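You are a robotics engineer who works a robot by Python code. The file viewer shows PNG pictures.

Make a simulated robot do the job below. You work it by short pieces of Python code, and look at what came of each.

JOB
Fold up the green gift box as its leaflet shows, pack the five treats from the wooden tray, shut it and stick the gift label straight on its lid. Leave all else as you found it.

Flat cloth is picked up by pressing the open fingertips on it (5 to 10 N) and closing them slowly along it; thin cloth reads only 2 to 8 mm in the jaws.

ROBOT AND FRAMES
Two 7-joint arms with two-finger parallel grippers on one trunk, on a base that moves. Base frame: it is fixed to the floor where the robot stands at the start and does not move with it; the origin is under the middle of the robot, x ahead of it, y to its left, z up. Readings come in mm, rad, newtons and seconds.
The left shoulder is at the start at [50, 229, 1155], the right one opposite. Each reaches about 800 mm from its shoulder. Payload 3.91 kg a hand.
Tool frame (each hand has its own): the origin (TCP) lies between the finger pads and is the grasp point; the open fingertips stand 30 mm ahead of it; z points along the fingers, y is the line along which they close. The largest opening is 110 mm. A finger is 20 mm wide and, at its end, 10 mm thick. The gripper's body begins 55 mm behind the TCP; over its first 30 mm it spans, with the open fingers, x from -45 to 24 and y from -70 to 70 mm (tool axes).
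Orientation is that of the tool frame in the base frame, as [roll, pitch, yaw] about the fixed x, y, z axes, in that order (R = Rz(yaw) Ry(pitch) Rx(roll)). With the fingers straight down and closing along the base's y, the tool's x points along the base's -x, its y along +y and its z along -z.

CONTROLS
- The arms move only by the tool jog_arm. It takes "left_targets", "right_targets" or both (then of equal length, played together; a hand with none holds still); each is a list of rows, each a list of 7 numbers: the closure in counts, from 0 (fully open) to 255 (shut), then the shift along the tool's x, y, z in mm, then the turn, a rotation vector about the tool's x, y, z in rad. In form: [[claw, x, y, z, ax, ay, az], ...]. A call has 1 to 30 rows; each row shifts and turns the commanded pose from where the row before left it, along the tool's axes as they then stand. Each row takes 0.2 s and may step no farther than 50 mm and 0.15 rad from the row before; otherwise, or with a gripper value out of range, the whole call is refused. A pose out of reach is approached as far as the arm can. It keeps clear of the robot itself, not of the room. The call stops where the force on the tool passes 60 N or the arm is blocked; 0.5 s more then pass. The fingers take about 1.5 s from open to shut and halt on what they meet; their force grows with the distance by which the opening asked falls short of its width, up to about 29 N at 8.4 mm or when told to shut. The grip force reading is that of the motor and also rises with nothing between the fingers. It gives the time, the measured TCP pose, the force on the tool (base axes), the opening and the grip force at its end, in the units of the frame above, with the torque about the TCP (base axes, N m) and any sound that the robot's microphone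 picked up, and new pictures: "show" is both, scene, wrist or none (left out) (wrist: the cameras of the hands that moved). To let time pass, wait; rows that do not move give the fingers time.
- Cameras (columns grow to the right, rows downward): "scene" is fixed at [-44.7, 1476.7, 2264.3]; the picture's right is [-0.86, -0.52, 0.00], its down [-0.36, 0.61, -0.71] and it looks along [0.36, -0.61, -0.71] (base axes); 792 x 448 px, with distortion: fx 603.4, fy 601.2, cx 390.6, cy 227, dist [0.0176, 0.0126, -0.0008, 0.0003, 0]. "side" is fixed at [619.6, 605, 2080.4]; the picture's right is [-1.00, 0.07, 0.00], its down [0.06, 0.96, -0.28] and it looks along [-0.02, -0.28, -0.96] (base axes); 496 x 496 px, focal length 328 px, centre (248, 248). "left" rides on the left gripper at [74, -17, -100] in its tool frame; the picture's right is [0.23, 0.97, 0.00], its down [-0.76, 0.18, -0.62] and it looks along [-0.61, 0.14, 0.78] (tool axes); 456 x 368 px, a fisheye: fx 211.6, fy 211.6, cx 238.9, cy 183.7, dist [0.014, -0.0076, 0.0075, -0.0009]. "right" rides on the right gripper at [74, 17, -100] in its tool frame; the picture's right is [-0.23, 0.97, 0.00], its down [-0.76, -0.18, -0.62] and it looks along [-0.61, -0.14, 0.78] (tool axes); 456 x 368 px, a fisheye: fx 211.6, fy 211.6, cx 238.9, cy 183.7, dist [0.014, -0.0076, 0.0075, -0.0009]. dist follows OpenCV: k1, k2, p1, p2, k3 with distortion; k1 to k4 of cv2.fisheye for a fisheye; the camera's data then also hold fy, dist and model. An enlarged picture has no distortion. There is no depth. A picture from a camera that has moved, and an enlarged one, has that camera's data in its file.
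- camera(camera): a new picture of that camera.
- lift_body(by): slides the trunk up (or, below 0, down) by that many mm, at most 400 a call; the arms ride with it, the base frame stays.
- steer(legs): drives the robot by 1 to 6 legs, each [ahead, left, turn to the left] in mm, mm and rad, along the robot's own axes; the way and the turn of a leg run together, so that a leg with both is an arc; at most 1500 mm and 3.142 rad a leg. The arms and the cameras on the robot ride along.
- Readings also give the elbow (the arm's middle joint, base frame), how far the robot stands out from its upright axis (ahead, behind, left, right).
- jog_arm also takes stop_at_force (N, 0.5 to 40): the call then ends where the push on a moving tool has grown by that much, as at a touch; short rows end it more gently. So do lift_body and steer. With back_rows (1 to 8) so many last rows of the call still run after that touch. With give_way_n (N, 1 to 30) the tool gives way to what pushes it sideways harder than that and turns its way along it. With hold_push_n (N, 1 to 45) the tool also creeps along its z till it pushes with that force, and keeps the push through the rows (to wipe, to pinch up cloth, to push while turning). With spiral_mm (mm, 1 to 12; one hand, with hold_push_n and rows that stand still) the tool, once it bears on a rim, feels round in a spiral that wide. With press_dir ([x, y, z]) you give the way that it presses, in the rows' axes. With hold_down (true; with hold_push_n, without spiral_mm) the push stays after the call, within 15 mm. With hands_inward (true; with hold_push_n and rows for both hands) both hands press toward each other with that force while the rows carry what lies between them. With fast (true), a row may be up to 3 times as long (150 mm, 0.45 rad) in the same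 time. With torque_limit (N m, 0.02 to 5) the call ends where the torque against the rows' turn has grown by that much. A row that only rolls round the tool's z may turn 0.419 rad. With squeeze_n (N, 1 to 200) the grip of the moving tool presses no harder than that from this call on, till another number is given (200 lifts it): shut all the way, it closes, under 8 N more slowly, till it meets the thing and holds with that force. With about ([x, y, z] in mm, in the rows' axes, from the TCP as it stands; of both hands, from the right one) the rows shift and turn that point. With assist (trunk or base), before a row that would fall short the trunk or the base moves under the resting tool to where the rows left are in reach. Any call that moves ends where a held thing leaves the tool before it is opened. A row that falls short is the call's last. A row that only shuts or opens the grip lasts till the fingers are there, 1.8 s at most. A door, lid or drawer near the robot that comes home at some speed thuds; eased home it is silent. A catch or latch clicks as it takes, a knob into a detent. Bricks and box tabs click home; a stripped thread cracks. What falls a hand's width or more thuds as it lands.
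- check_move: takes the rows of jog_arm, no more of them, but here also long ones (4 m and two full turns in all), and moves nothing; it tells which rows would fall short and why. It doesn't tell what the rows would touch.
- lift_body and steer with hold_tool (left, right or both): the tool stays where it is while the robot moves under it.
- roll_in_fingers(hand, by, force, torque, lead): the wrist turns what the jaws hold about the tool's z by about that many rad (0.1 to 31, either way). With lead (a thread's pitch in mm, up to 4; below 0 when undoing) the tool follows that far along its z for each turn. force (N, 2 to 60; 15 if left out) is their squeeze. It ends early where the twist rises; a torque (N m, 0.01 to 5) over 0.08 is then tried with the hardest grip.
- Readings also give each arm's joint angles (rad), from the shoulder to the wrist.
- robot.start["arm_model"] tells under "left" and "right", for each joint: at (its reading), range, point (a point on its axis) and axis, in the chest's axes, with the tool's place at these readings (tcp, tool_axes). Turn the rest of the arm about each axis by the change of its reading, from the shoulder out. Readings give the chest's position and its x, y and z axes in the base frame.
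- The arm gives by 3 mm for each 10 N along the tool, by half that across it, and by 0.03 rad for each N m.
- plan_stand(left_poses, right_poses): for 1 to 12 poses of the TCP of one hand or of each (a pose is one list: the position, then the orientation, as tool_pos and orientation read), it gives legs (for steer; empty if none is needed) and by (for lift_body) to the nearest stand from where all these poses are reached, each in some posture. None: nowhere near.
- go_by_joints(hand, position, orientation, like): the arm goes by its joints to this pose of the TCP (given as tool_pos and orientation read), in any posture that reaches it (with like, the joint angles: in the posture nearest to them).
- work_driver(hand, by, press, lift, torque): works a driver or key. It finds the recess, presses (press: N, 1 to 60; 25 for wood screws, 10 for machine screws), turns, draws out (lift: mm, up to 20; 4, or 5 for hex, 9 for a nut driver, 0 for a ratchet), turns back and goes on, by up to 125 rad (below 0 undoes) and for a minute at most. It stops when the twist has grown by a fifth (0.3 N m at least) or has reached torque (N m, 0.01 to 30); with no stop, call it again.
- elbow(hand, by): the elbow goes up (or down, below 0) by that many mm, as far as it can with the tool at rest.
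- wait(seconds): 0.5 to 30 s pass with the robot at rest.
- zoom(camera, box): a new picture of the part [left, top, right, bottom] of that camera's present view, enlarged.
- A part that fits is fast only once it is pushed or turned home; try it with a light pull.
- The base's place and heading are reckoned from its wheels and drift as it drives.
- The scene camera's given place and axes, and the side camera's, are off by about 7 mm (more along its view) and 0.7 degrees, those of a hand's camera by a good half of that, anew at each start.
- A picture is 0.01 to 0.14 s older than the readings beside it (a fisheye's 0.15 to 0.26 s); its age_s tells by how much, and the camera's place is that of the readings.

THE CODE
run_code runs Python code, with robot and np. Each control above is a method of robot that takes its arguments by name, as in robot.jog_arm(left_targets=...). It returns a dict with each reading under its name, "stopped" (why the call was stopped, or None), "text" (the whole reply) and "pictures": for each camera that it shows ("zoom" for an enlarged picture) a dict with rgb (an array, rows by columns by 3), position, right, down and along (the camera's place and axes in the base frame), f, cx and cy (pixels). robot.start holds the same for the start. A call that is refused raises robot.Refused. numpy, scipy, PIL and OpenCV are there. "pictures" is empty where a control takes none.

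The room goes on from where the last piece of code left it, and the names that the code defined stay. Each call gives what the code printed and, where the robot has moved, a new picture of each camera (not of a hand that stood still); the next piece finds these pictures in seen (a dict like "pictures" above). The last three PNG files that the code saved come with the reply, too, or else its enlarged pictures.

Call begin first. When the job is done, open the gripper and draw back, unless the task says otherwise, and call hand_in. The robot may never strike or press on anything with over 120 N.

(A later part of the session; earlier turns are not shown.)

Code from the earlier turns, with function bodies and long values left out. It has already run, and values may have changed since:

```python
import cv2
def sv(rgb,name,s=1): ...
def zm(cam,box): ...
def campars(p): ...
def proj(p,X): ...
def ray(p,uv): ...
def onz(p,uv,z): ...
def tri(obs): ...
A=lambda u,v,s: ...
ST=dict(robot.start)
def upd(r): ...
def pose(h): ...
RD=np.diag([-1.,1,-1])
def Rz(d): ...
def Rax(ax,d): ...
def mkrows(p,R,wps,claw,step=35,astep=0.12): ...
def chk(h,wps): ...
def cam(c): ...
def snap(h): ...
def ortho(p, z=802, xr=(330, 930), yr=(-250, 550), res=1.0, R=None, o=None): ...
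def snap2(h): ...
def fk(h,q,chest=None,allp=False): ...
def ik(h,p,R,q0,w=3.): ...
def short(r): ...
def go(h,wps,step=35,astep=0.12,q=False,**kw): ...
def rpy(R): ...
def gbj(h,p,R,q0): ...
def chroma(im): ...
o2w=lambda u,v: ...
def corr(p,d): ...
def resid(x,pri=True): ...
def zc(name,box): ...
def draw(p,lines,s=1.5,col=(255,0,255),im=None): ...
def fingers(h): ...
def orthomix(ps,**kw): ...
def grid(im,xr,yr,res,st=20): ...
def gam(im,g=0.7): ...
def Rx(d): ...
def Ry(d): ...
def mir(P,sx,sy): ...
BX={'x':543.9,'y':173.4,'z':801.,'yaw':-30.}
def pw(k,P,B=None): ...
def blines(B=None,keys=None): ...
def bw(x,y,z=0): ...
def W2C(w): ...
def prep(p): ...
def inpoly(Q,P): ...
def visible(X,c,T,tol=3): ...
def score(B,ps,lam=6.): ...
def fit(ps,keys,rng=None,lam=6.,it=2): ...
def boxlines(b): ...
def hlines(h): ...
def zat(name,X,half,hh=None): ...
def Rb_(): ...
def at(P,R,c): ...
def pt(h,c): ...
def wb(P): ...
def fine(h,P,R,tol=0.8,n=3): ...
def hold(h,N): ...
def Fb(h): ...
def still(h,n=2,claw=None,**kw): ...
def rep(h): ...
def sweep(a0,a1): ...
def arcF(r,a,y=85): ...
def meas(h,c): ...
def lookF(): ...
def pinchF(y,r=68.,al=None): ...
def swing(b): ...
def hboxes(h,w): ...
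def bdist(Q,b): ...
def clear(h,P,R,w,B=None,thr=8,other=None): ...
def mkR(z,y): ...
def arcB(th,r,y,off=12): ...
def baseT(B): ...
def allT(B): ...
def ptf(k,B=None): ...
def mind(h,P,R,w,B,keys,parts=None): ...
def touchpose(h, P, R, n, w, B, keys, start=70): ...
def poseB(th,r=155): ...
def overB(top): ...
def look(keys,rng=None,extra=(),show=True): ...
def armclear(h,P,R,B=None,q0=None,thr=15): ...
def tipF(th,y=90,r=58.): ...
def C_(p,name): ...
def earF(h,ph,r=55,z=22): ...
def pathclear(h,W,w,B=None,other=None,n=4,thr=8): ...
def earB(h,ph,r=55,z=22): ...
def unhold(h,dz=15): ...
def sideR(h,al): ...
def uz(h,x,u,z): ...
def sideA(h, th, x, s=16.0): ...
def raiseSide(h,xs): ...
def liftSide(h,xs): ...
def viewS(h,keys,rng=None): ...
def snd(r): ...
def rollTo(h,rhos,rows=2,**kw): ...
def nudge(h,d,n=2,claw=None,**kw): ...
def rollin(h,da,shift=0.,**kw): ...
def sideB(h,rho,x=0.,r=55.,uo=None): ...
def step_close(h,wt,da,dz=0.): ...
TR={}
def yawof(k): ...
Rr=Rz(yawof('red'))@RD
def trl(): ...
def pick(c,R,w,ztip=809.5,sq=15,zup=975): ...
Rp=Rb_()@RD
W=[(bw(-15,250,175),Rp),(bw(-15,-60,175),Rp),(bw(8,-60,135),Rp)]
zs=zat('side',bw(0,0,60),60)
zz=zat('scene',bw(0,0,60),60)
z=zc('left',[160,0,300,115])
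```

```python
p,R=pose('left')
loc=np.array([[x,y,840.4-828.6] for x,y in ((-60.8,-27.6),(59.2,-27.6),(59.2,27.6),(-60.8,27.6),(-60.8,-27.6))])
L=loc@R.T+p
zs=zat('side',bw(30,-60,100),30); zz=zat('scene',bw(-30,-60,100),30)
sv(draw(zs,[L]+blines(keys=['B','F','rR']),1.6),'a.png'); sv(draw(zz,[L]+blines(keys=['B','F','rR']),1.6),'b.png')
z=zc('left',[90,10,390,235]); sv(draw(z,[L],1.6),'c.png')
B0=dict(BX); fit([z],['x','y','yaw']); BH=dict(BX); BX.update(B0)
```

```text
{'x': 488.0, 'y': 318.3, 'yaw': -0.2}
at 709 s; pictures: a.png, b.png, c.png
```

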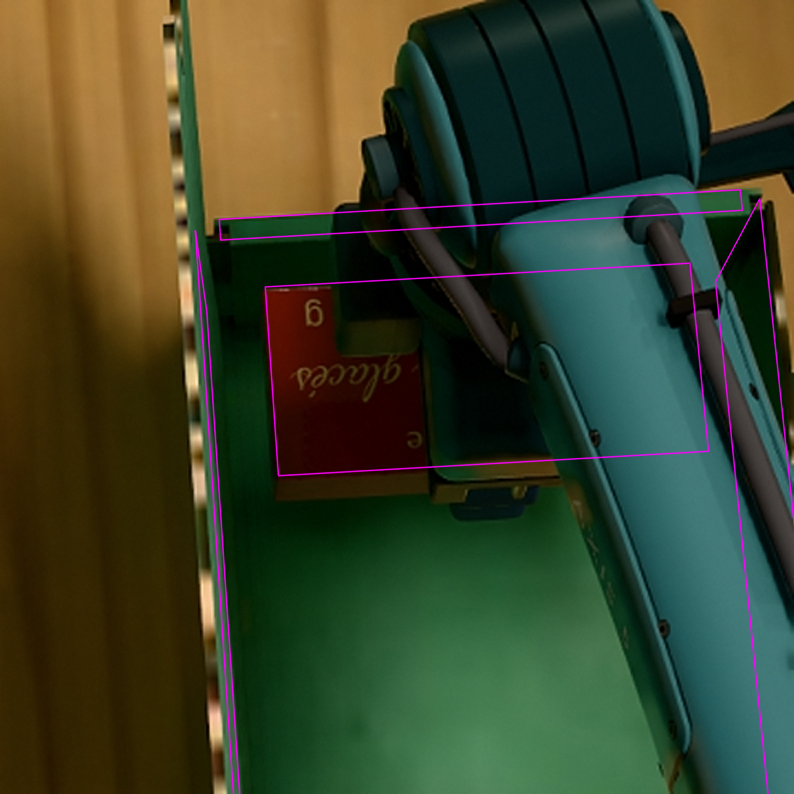

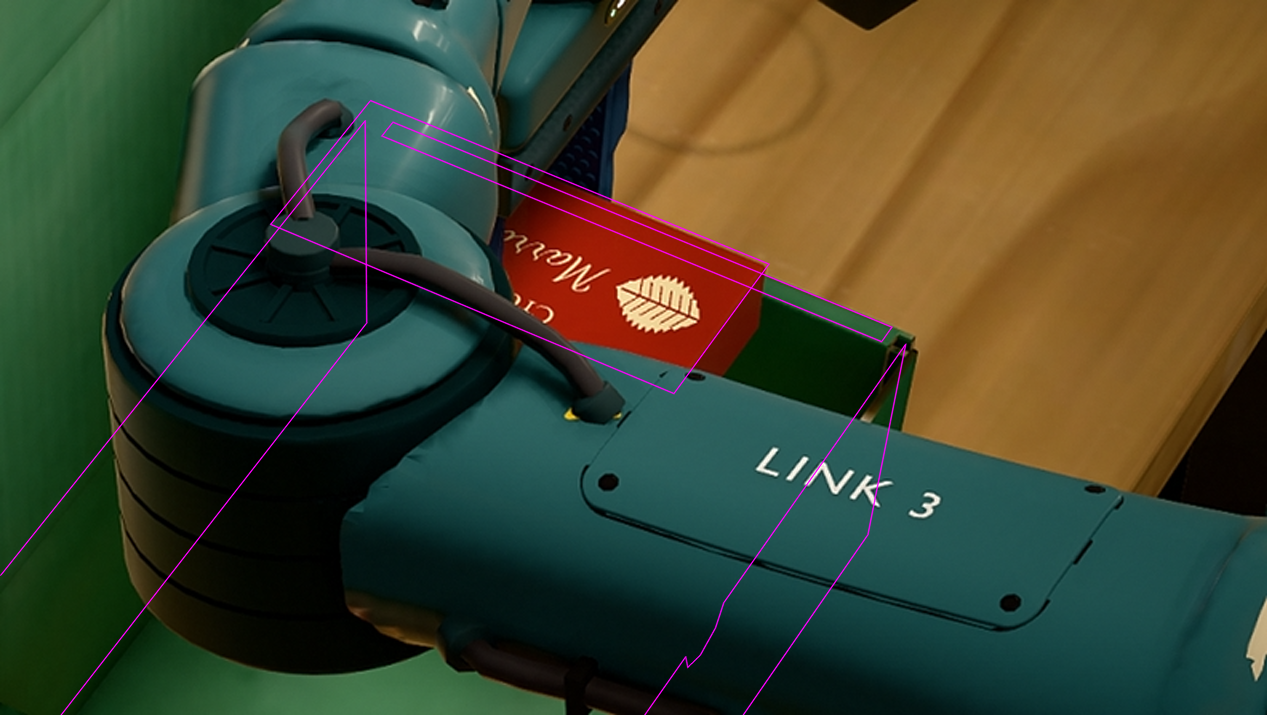

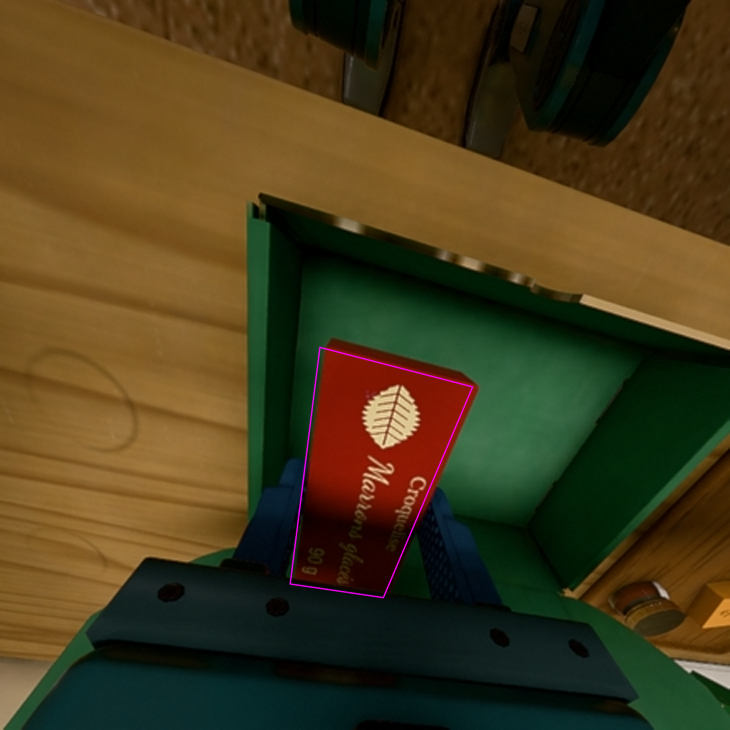

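```python
def place(x,y,ztcp,R,wopen,zup=150):
    go('left',[(bw(x,y,ztcp+12),R)],step=15,q=True); rep('left'); print(wb(pose('left')[0]))
    r=go('left',[(bw(x,y,ztcp-5),R)],step=3,stop_at_force=2.5)
    print('at',wb(pose('left')[0]))
    still('left',5,claw=W2C(wopen)); rep('left')
    p,R1=pose('left'); go('left',[(p+[0,0,35],R1)],step=12,q=True); go('left',[(bw(x-15,y,zup),R)])
place(6,-60,37,Rp,63)
```

```text
left p [498.4 259.1 850.5] z [0.0, 0.01, -1.0] y [0.0, 1.0, 0.01] F [ 0.   0.3 -0.9] w 55.7 g 13.0 | 
[  6.71 -58.46  50.5 ]
left p [498.1 256.  839.1] z [0.0, 0.0, -1.0] y [0.01, 1.0, 0.0] F [-0.5 -0.1 -0.2] w 55.7 g 13.3 | stopped in row 6 (left hand): touch
at [  6.43 -61.56  39.1 ]
left p [498.1 256.  839.1] z [0.0, 0.0, -1.0] y [0.01, 1.0, 0.0] F [ 0.3 -0.7 -0.2] w 62.4 g 0.0 | 
left p [485.5 258.9 952.5] z [-0.0, -0.01, -1.0] y [-0.0, 1.0, -0.01] F [0.1 0.9 0.1] w 62.4 g 0.1 |
at 715 s; pictures: scene, left, side
```

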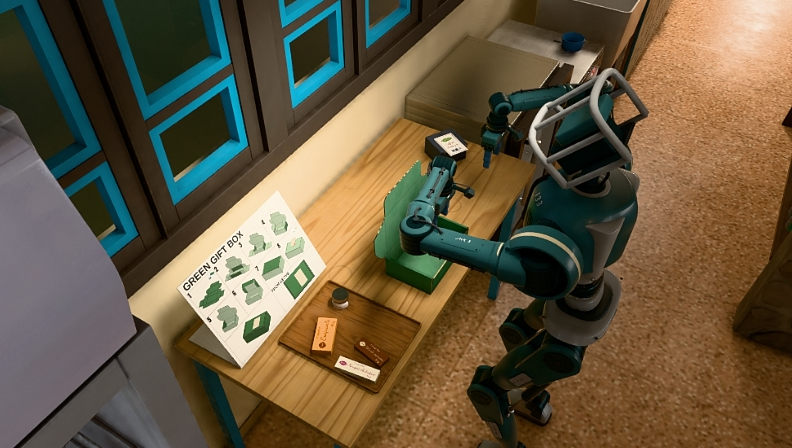

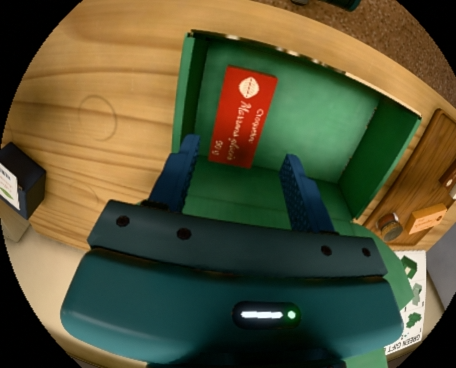

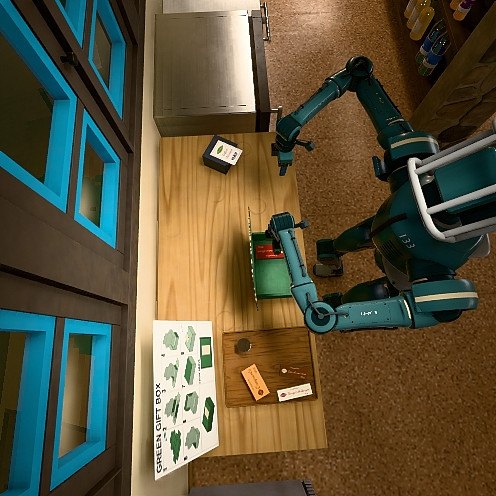

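```python
c=TR['orange'].mean(0); Ro=Rz(yawof('orange'))@RD
W=[(bw(-15,-60,175),Rp),(bw(-15,290,175),Rp),((c[0],c[1],940),Ro)]
chk('left',W+[((c[0],c[1],839),Ro)])
go('left',W)
pick(c,Ro,70,zup=960)
```

```text
every row is in reach
left p [592.3 738.5 939.1] z [0.0, 0.0, -1.0] y [0.91, 0.42, 0.0] F [ 0.  -0.2  1.1] w 62.4 g 0.0 | 
left p [596.  738.4 840.9] z [0.0, 0.01, -1.0] y [0.9, 0.43, 0.0] F [0.5 0.9 0.3] w 69.5 g 0.0 | 
left p [595.3 739.4 839.9] z [0.0, 0.01, -1.0] y [0.9, 0.43, 0.0] F [ 0.3 -0.3 -0.4] w 52.9 g 13.5 | 
left p [595.2 739.2 958.4] z [-0.0, -0.01, -1.0] y [0.9, 0.43, -0.0] F [ 0.8  0.4 -0.9] w 52.9 g 13.6 |
at 730 s; pictures: scene, left, side
```

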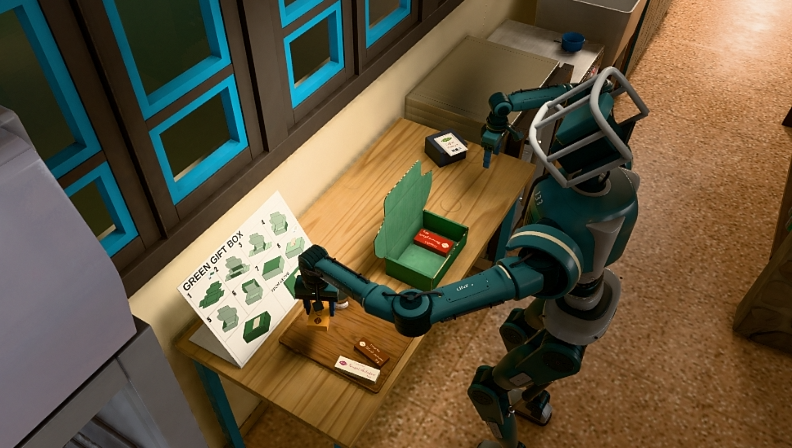

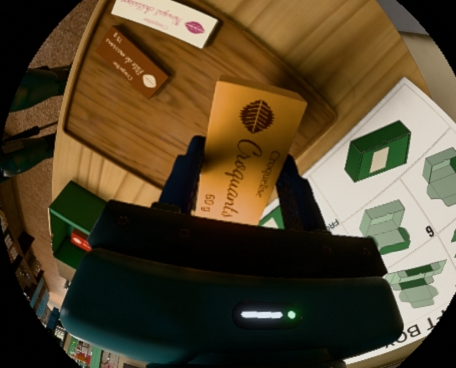

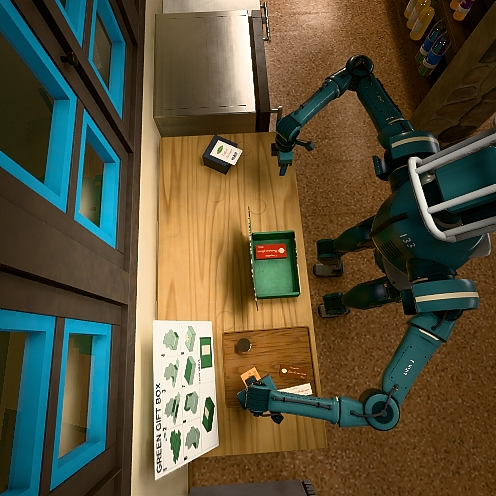

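```python
W=[(bw(-15,290,175),Rp),(bw(-15,11,175),Rp),(bw(8,11,135),Rp)]
go('left',W); fine('left',bw(8,11,135),Rp)
place(8,11,37,Rp,60)
zs=zat('side',bw(0,0,20),55); sv(ortho(zs,825,(390,600),(180,460),0.3),'a.png')
```

```text
left p [500.6 328.5 934.2] z [-0.0, 0.0, -1.0] y [0.01, 1.0, 0.0] F [0.4 1.2 0. ] w 52.9 g 13.2 | 
left p [501.3 329.2 847. ] z [0.0, -0.0, -1.0] y [0.0, 1.0, -0.0] F [ 0.4  0.1 -0.7] w 52.9 g 13.8 | 
[ 9.3  11.65 47.  ]
left p [498.4 329.5 839. ] z [-0.0, 0.0, -1.0] y [0.0, 1.0, 0.0] F [ 0.2 -0.3  0.4] w 52.9 g 13.6 | stopped in row 6 (left hand): touch
at [ 6.4  11.94 39.  ]
left p [498.7 329.2 838.9] z [-0.0, 0.01, -1.0] y [0.01, 1.0, 0.01] F [ 0.  -0.7 -0.2] w 59.8 g 0.0 | 
left p [486.8 328.4 950.6] z [0.0, -0.0, -1.0] y [0.0, 1.0, -0.0] F [ 0.3 -0.2  0.3] w 59.8 g 0.1 |
at 741 s; pictures: scene, left, side, a.png
```

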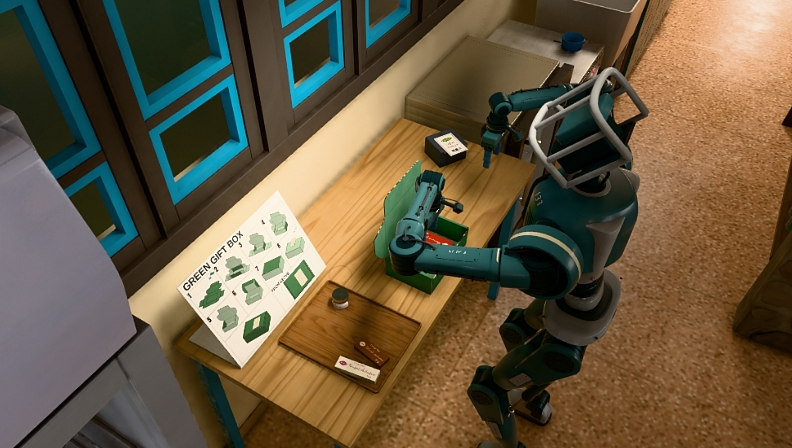

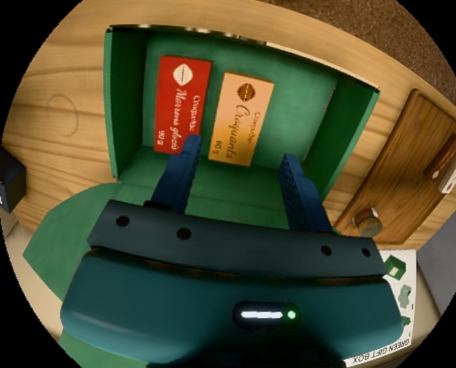

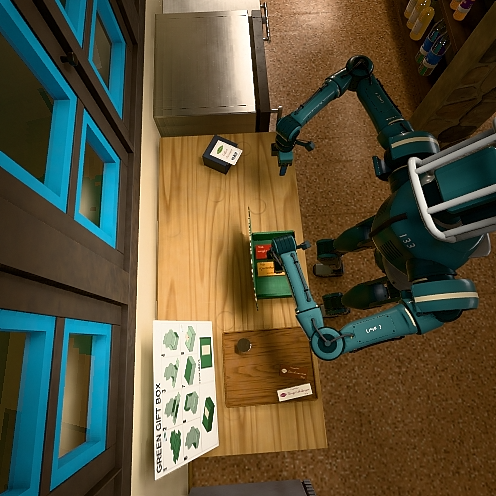

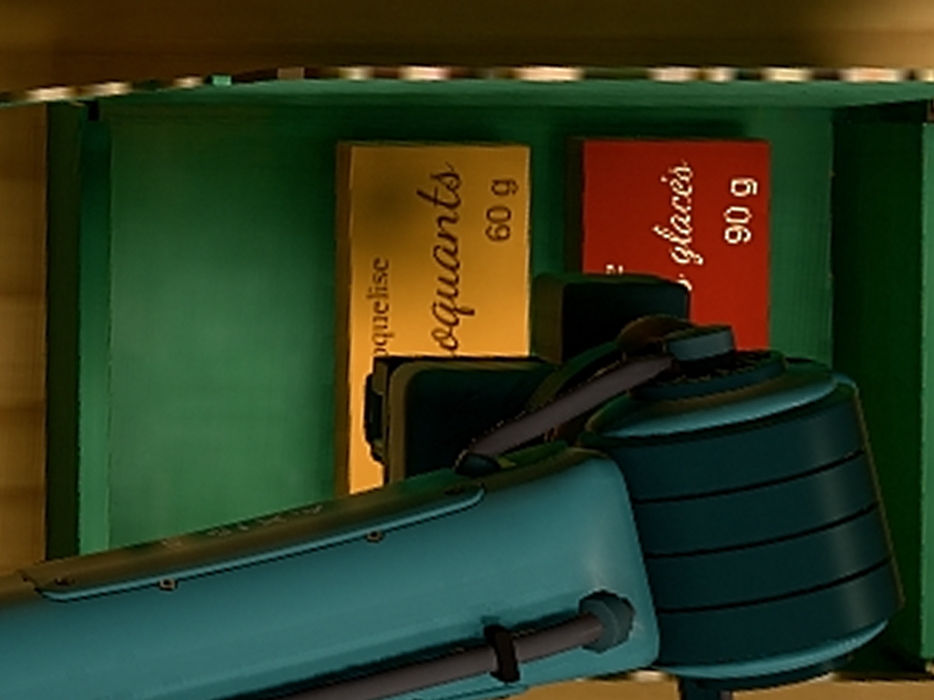

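```python
c=TR['jar'].mean(0); Rj=Rz(-90)@RD
W=[(bw(-15,11,175),Rp),(bw(-15,290,175),Rp),((c[0],c[1]+5,950),Rj)]
chk('left',W+[((c[0],c[1],845),Rj)])
pathclear('left',W+[((c[0],c[1],845),Rj)],70)
go('left',W)
pick(c,Rj,70,ztip=814,zup=960)
```

```text
every row is in reach
left p [626.8 614.1 948.7] z [-0.01, -0.0, -1.0] y [1.0, 0.0, -0.01] F [-0.3 -0.8  0.2] w 59.8 g 0.0 | 
left p [626.9 610.7 844.7] z [0.0, -0.0, -1.0] y [1.0, 0.0, 0.0] F [-0.2  0.1 -0.8] w 69.8 g 0.2 | 
left p [626.9 610.6 844.8] z [0.0, -0.0, -1.0] y [1.0, -0.0, 0.0] F [-0.4  0.5 -0.3] w 51.3 g 13.3 | 
left p [625.3 609.9 962.8] z [0.0, 0.0, -1.0] y [1.0, 0.01, 0.0] F [ 0.4  0.2 -1.2] w 51.3 g 13.3 |
at 756 s; pictures: scene, left, side
```

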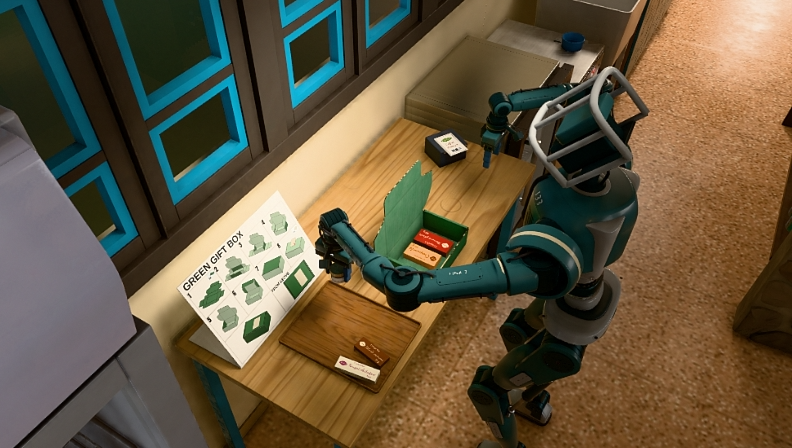

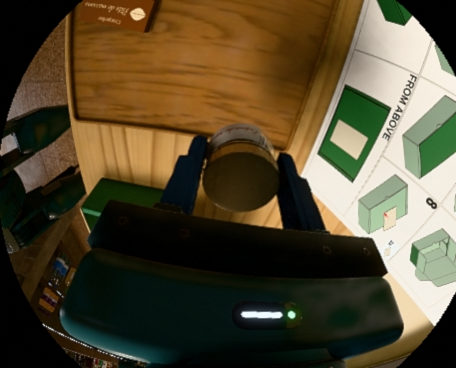

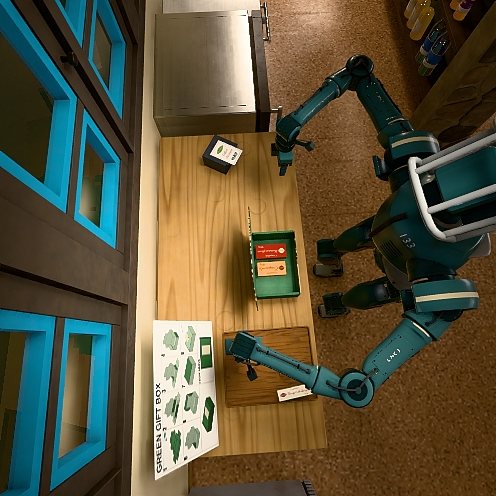

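```python
LF3=zc('left',[305,70,425,190]); sv(gam(LF3['rgb']),'a.png',2)
LF4=zc('left',[340,160,440,260]); sv(np.ascontiguousarray(np.rot90(gam(LF4['rgb']),1)),'b.png',2)
LF5=zc('left',[365,225,455,315]); sv(np.ascontiguousarray(np.rot90(gam(LF5['rgb']),1)),'c.png',2)
```

```text
at 756 s; pictures: a.png, b.png, c.png
```

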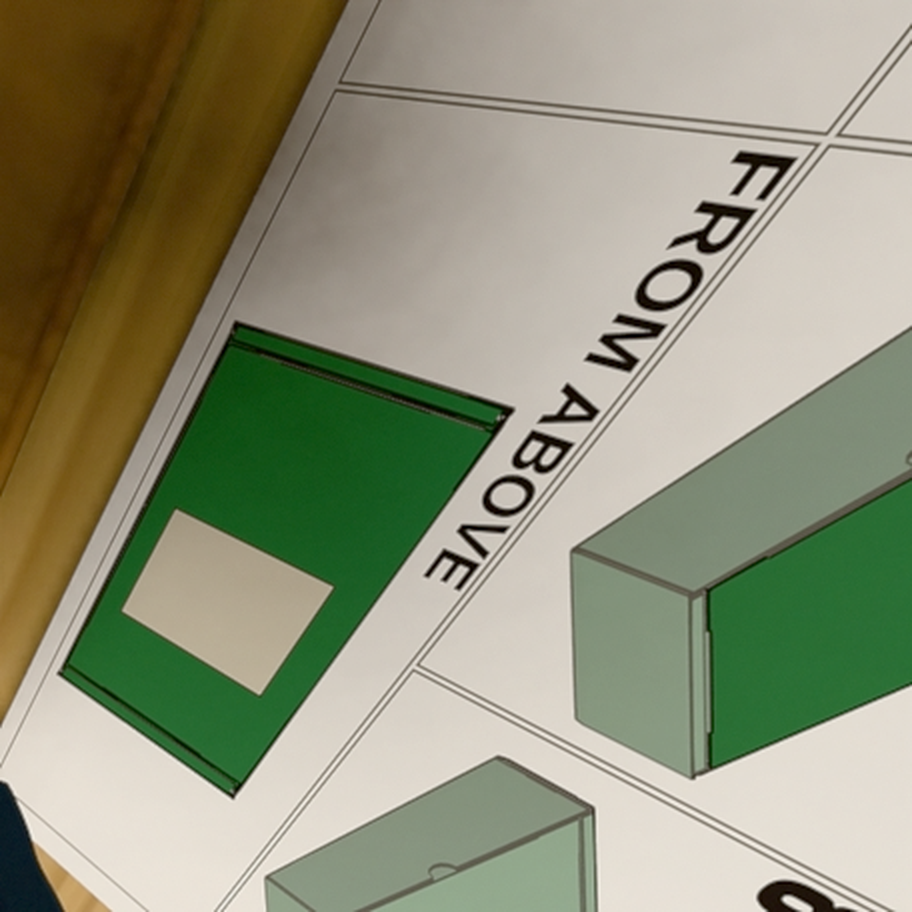

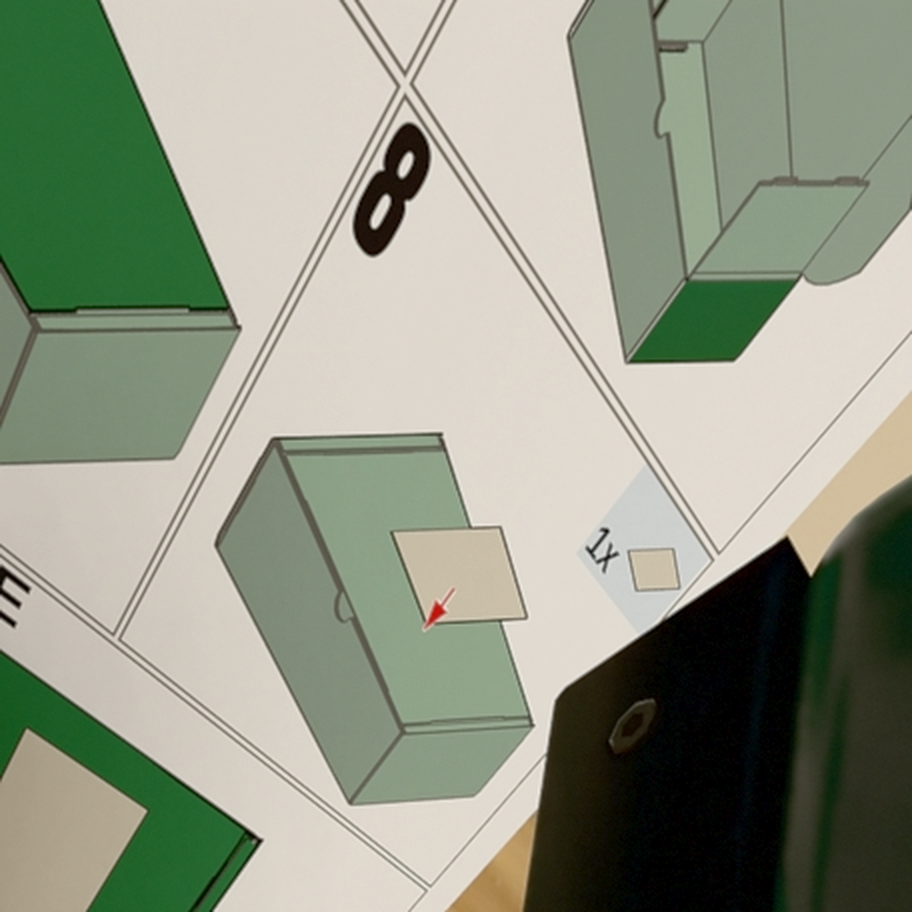

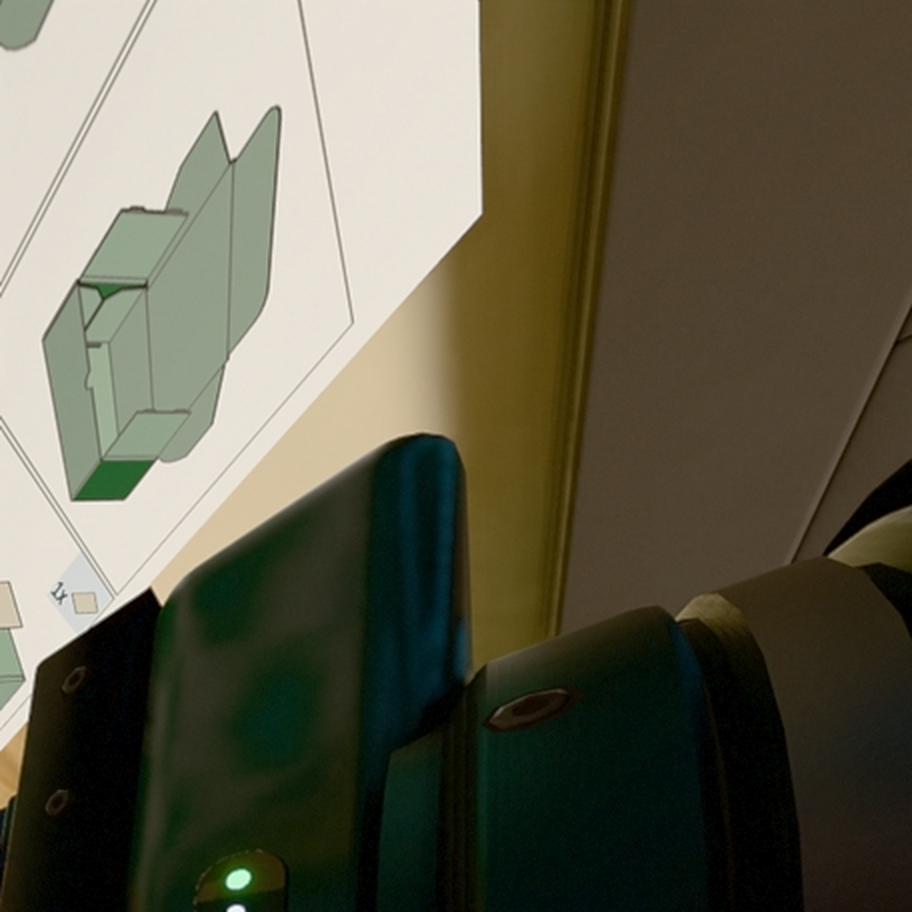

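```python
dst=np.float32([[80.7,124.7],[80.7,-124.7],[-80.7,-124.7],[-80.7,124.7]])
for src,lab in (([(513,410),(235,797),(59,674),(236,322)],[(334,587),(262,696),(121,611),(175,508)]),([(188,169),(608,245),(558,533),(136,448)],[(357,241),(487,265),(451,468),(321,443)])):
    H=cv2.getPerspectiveTransform(np.float32(src),dst); Lq=cv2.perspectiveTransform(np.float32([lab]),H)[0]; print(Lq.round(1).tolist(),Lq.mean(0).round(1))
Rjb=Rb_()@Rj
W=[(bw(-20,292,175),Rjb),(bw(-20,69,175),Rjb),(bw(-2,69,135),Rjb)]
pathclear('left',W+[(bw(-2,69,43),Rjb)],60); print(armclear('left',bw(-2,69,43),Rjb)); chk('left',W+[(bw(-2,69,43),Rjb)])
go('left',W); fine('left',bw(-2,69,135),Rjb)
place(-2,69,42,Rjb,61)
```

```text
[[56.900001525878906, 17.100000381469727], [57.900001525878906, -58.400001525878906], [-58.599998474121094, -58.599998474121094], [-58.79999923706055, 17.600000381469727]] [ -0.7 -20.6]
[[57.599998474121094, 18.299999237060547], [57.599998474121094, -58.5], [-57.20000076293945, -58.5], [-57.599998474121094, 17.899999618530273]] [  0.1 -20.2]

every row is in reach
left p [492.1 387.1 932.9] z [-0.0, -0.0, -1.0] y [1.0, -0.01, -0.0] F [-0.5  0.5 -1.2] w 51.3 g 13.2 | 
left p [489.7 384.8 854.2] z [0.0, -0.0, -1.0] y [1.0, -0.01, 0.0] F [ 0.   0.1 -1.3] w 51.3 g 13.3 | 
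[-2.55 67.2  54.2 ]
left p [489.5 388.7 841.7] z [0.0, -0.0, -1.0] y [1.0, -0.01, 0.0] F [ 0.1 -0.2  0.7] w 51.3 g 12.9 | stopped in row 6 (left hand): touch
at [-2.77 71.1  41.7 ]
left p [489.5 388.7 841.6] z [0.0, -0.0, -1.0] y [1.0, -0.0, 0.0] F [ 0.   0.2 -0.5] w 61.2 g 0.0 | 
left p [476.8 387.3 950.7] z [-0.0, 0.01, -1.0] y [1.0, -0.01, -0.0] F [ 0.5 -0.5  0.1] w 61.2 g 0.0 |
at 769 s; pictures: scene, left, side
```

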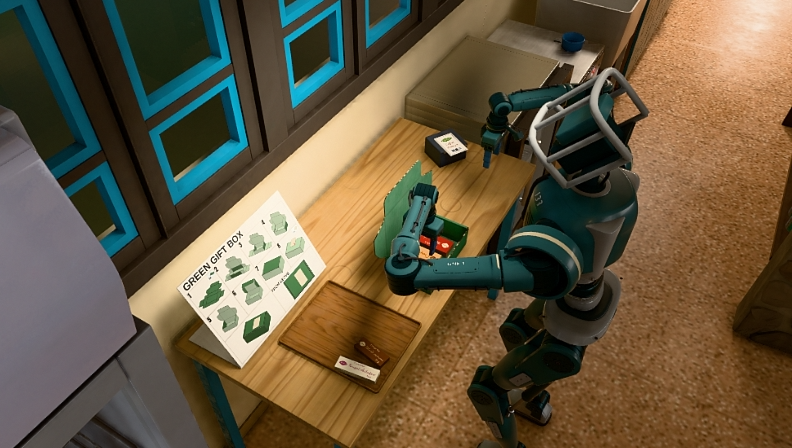

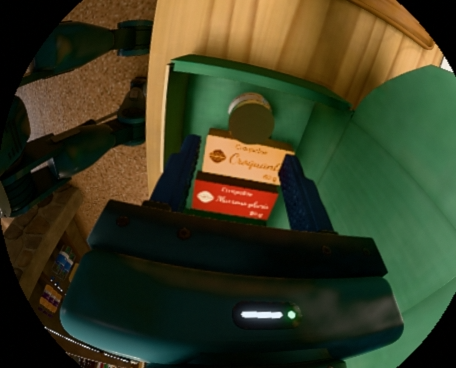

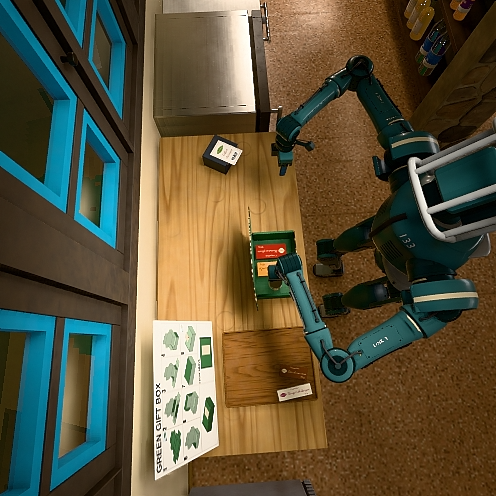

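```python
c=TR['brown'].mean(0); Rq=Rz(yawof('brown'))@RD
W=[(bw(-20,69,175),Rjb),(bw(-20,290,175),Rjb),((c[0],c[1],940),Rq)]
chk('left',W+[((c[0],c[1],838),Rq)])
go('left',W)
ok=pick(c,Rq,52,ztip=808,zup=975)
if ok and ST['left_width']>30:
    W=[(bw(-15,290,175),Rp),(bw(-15,11,175),Rp),(bw(8,11,135),Rp)]
    go('left',W); fine('left',bw(8,11,135),Rp)
    place(8,11,59,Rp,48)
```

```text
every row is in reach
left p [453.4 713.1 939.6] z [-0.01, -0.01, -1.0] y [0.19, 0.98, -0.01] F [0.6 1.5 0.8] w 61.2 g 0.1 | 
left p [452.  713.7 837.9] z [-0.0, -0.0, -1.0] y [0.2, 0.98, -0.0] F [ 0.2 -1.1  0.3] w 52.3 g 0.1 | 
left p [452.6 713.5 836.8] z [-0.0, -0.0, -1.0] y [0.2, 0.98, -0.0] F [-0.7  0.7 -0.1] w 39.2 g 13.7 | 
left p [452.6 712.7 973.4] z [0.01, -0.0, -1.0] y [0.19, 0.98, 0.0] F [ 0.6  0.3 -0.7] w 39.2 g 14.2 | 
left p [501.9 328.9 932.5] z [-0.0, 0.0, -1.0] y [0.0, 1.0, 0.0] F [ 0.8 -0.5 -0.6] w 39.2 g 13.7 | 
left p [498.9 328.4 870.9] z [-0.0, 0.0, -1.0] y [0.0, 1.0, 0.0] F [ 0.4  0.3 -1.3] w 39.2 g 14.0 | 
[ 6.9  10.84 70.9 ]
left p [500.5 327.9 860.2] z [0.0, -0.0, -1.0] y [0.01, 1.0, -0.0] F [ 0.4  0.9 -0.1] w 39.2 g 14.0 | stopped in row 6 (left hand): touch
at [ 8.5  10.35 60.2 ]
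left p [500.5 327.9 860.2] z [0.0, -0.0, -1.0] y [0.01, 1.0, -0.0] F [ 0.2 -0.7 -0.4] w 47.3 g 0.0 | 
left p [483.1 326.6 949.2] z [0.0, 0.01, -1.0] y [0.0, 1.0, 0.01] F [ 0.5  0.4 -0.4] w 47.3 g 0.1 |
at 795 s; pictures: scene, left, side
```

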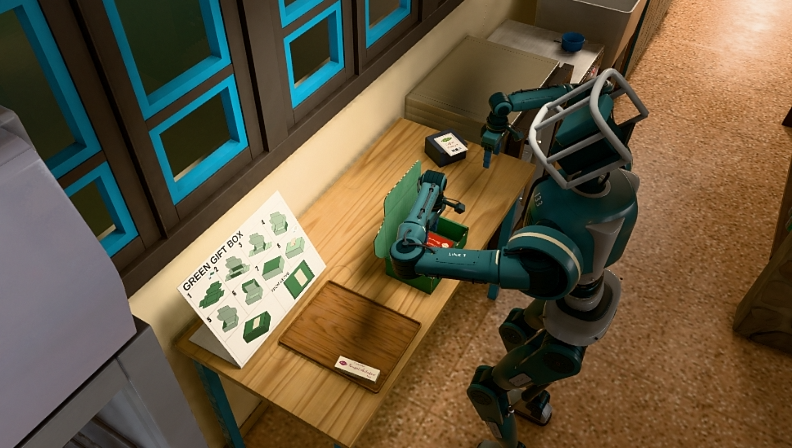

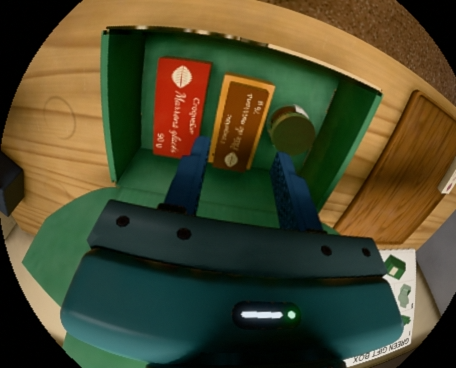

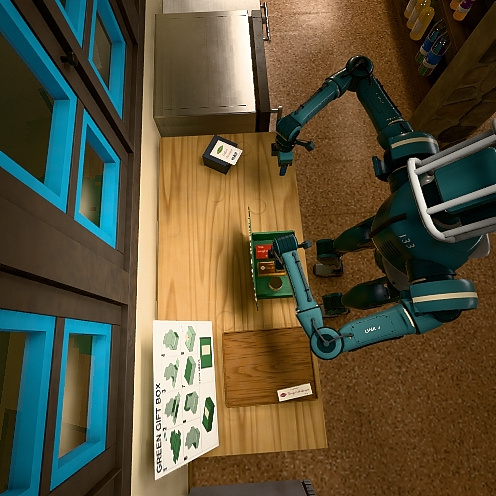

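```python
c=TR['white'].mean(0); Rw=Rz(yawof('white'))@RD
W=[(bw(-15,11,175),Rp),(bw(-15,290,175),Rp),((c[0]+30,c[1]+25,900),Rw)]
go('left',W); still('left',2)
z=zc('left',[170,20,330,190]); sv(gam(z['rgb']),'a.png',2)
Z2=zat('scene',np.array([450,800,815]),30); sv(gam(Z2['rgb']),'b.png',1.5)
sv(gam(ortho(z,815,(380,540),(740,850),0.25)),'c.png')
```

```text
left p [489.7 808.6 899.7] z [-0.01, -0.01, -1.0] y [-0.13, 0.99, -0.01] F [ 0.2 -0.6 -0.2] w 47.3 g 0.1 |
at 799 s; pictures: scene, left, side, a.png, b.png, c.png
```

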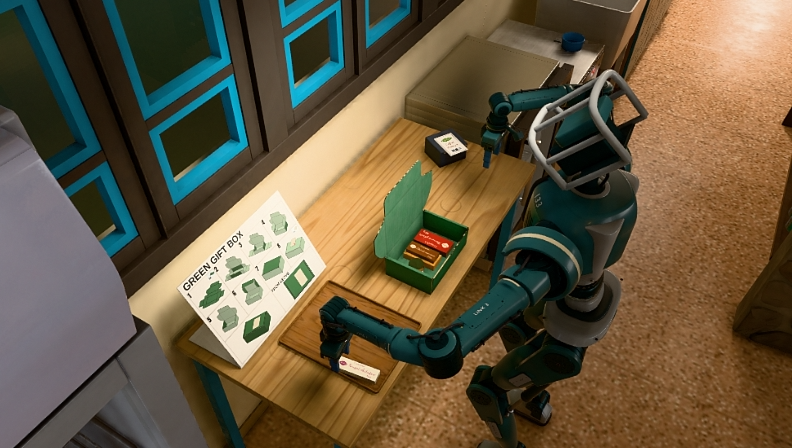

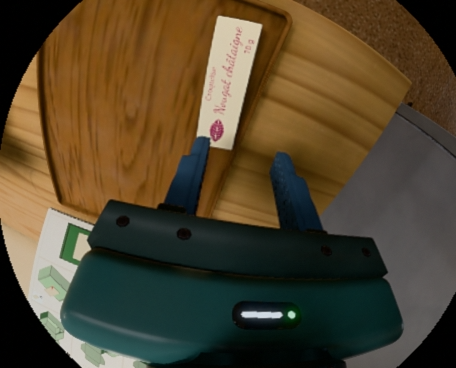

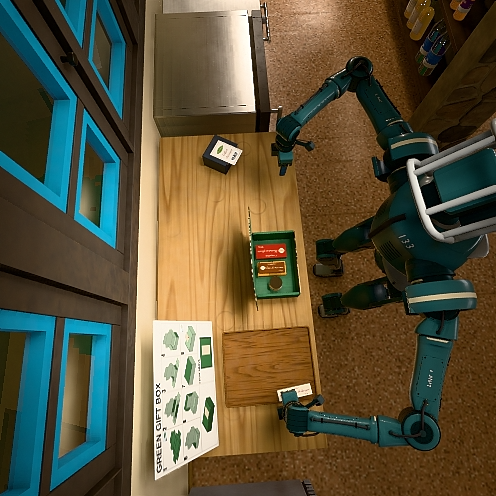

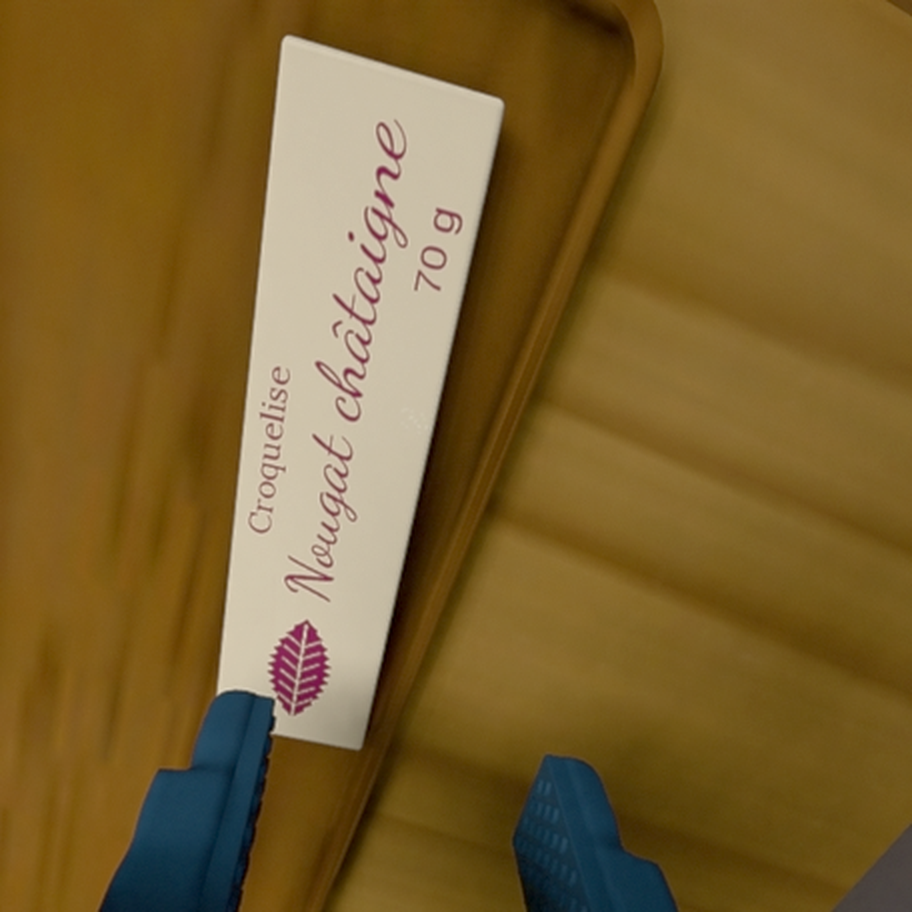

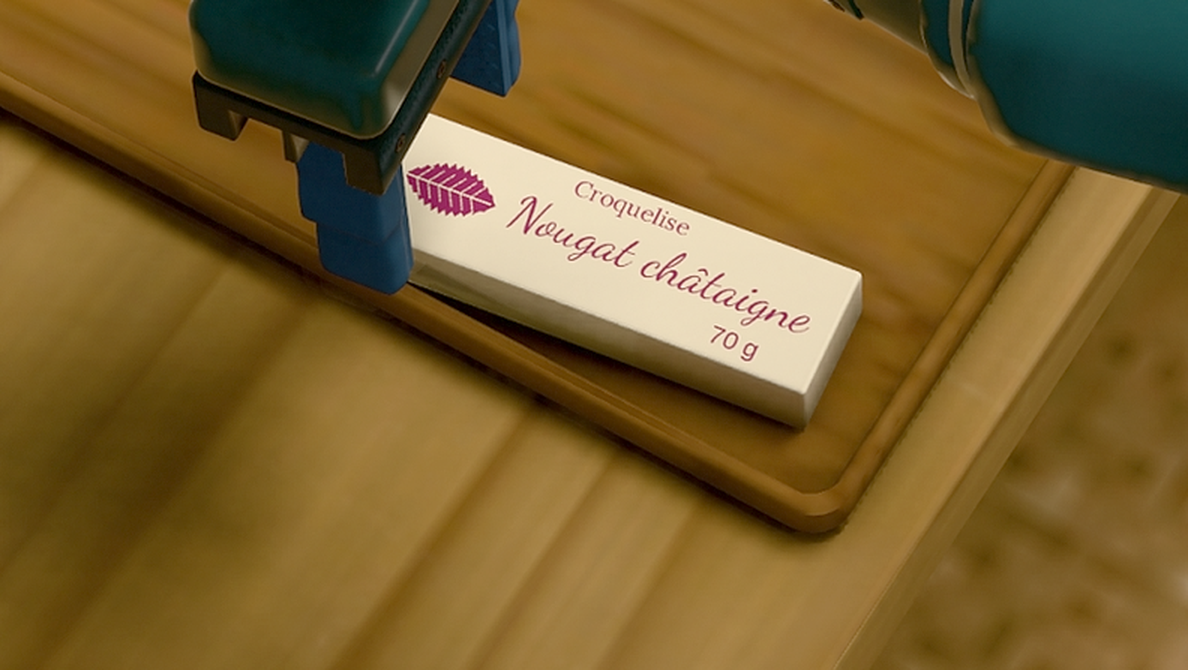

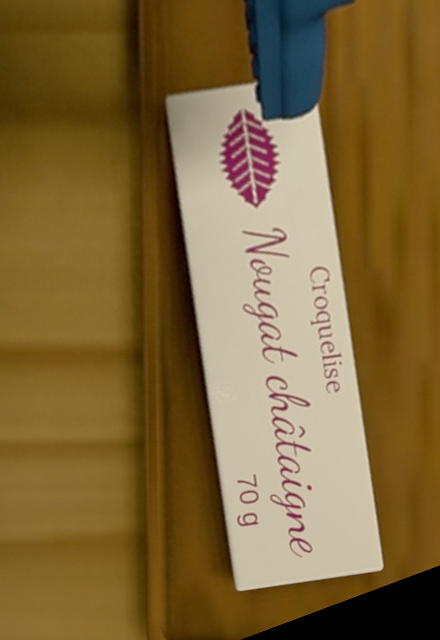

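```python
go('left',[((c[0],c[1],900),Rw)],q=True)
ok=pick(c,Rw,48,ztip=813,zup=975)
if ok and ST['left_width']>30:
    W=[(bw(-15,290,175),Rp),(bw(-15,-60,175),Rp),(bw(7,-60,135),Rp)]
    go('left',W); fine('left',bw(7,-60,135),Rp)
    place(7,-60,64,Rp,45)
```

```text
left p [458.9 783.1 844. ] z [0.0, 0.0, -1.0] y [-0.14, 0.99, 0.0] F [1.  1.5 1.8] w 48.0 g 0.1 | 
left p [457.6 782.4 844.3] z [0.0, 0.0, -1.0] y [-0.14, 0.99, 0.0] F [-0.3  1.   3.4] w 35.7 g 13.3 | 
left p [457.5 784.5 974.3] z [-0.0, 0.0, -1.0] y [-0.14, 0.99, 0.0] F [ 0.   0.2 -1.2] w 35.7 g 13.3 | 
left p [499.8 257.6 937.9] z [0.01, -0.01, -1.0] y [0.0, 1.0, -0.01] F [-0.3  0.  -0.5] w 35.7 g 13.9 | 
left p [499.6 257.9 875.1] z [0.0, 0.0, -1.0] y [0.01, 1.0, 0.0] F [ 0.3 -0.2 -0.6] w 35.7 g 12.6 | 
[  7.92 -59.65  75.1 ]
left p [499.  257.4 866.1] z [0.0, -0.0, -1.0] y [0.0, 1.0, -0.0] F [-0.1  0.   0.3] w 35.7 g 13.4 | stopped in row 5 (left hand): touch
at [  7.32 -60.16  66.1 ]
left p [499.  257.5 866.1] z [0.0, -0.0, -1.0] y [0.0, 1.0, -0.0] F [-0.2 -1.  -0.4] w 44.8 g 0.2 | 
left p [483.8 256.6 949.4] z [0.0, 0.0, -1.0] y [0.0, 1.0, 0.0] F [ 0.   0.1 -0.5] w 44.8 g 0.0 |
at 822 s; pictures: scene, left, side
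```

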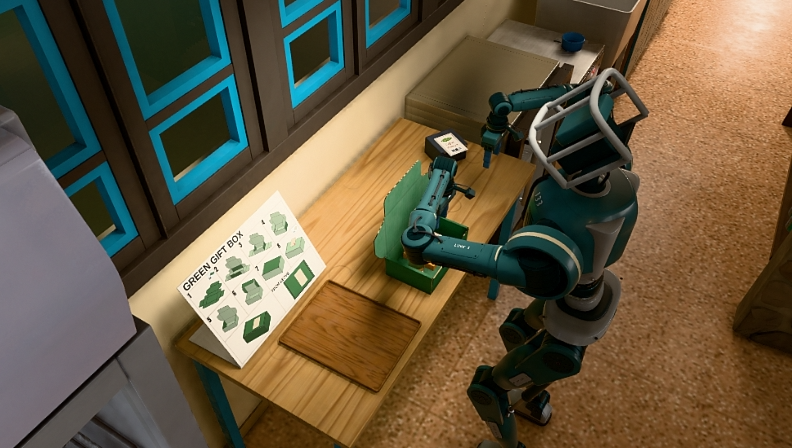

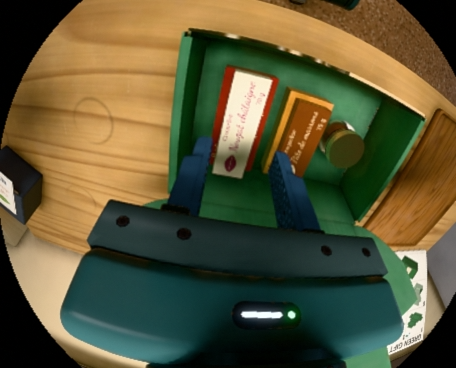

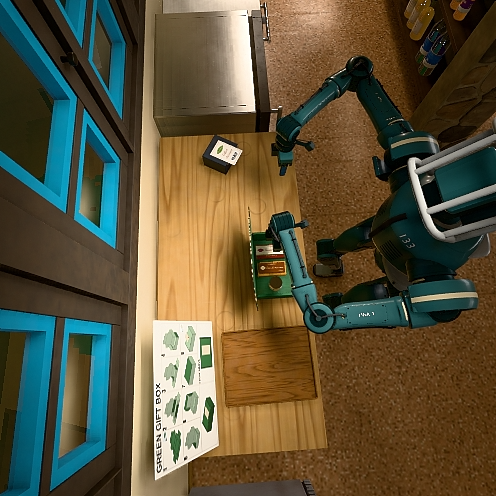

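```python
go('left',[(bw(-60,-60,190),Rp),(bw(-70,270,230),Rp)])
zs,zz=look(['x','y','yaw','lid','tuck','dL','dR'],show=False)
zs=zat('side',bw(20,0,120),75); zz=zat('scene',bw(20,0,130),110)
sv(np.hstack([gam(zs['rgb']),draw(zs,blines(),1)]),'a.png',1.6); sv(draw(zz,blines(),1.8),'b.png')
print(pw('tuck',[(312.5,0),(384.5,0)])-bw(0,0,0), pw('lid',[(157.7,0)])-bw(0,0,0))
```

```text
left p [ 425.4  588.8 1030.3] z [-0.0, -0.0, -1.0] y [0.01, 1.0, -0.0] F [-0.2 -0.4 -0.5] w 44.8 g 0.0 | 
{'x': 491.5, 'y': 319.0, 'yaw': -0.2, 'lid': 1.0, 'tuck': -0.3, 'dL': 5.5, 'dR': 0.6}
[[ 90.37  -0.36 234.63]
 [ 93.75  -0.37 306.55]] [[83.9  -0.33 79.96]]
at 825 s; pictures: scene, left, side, a.png, b.png
```

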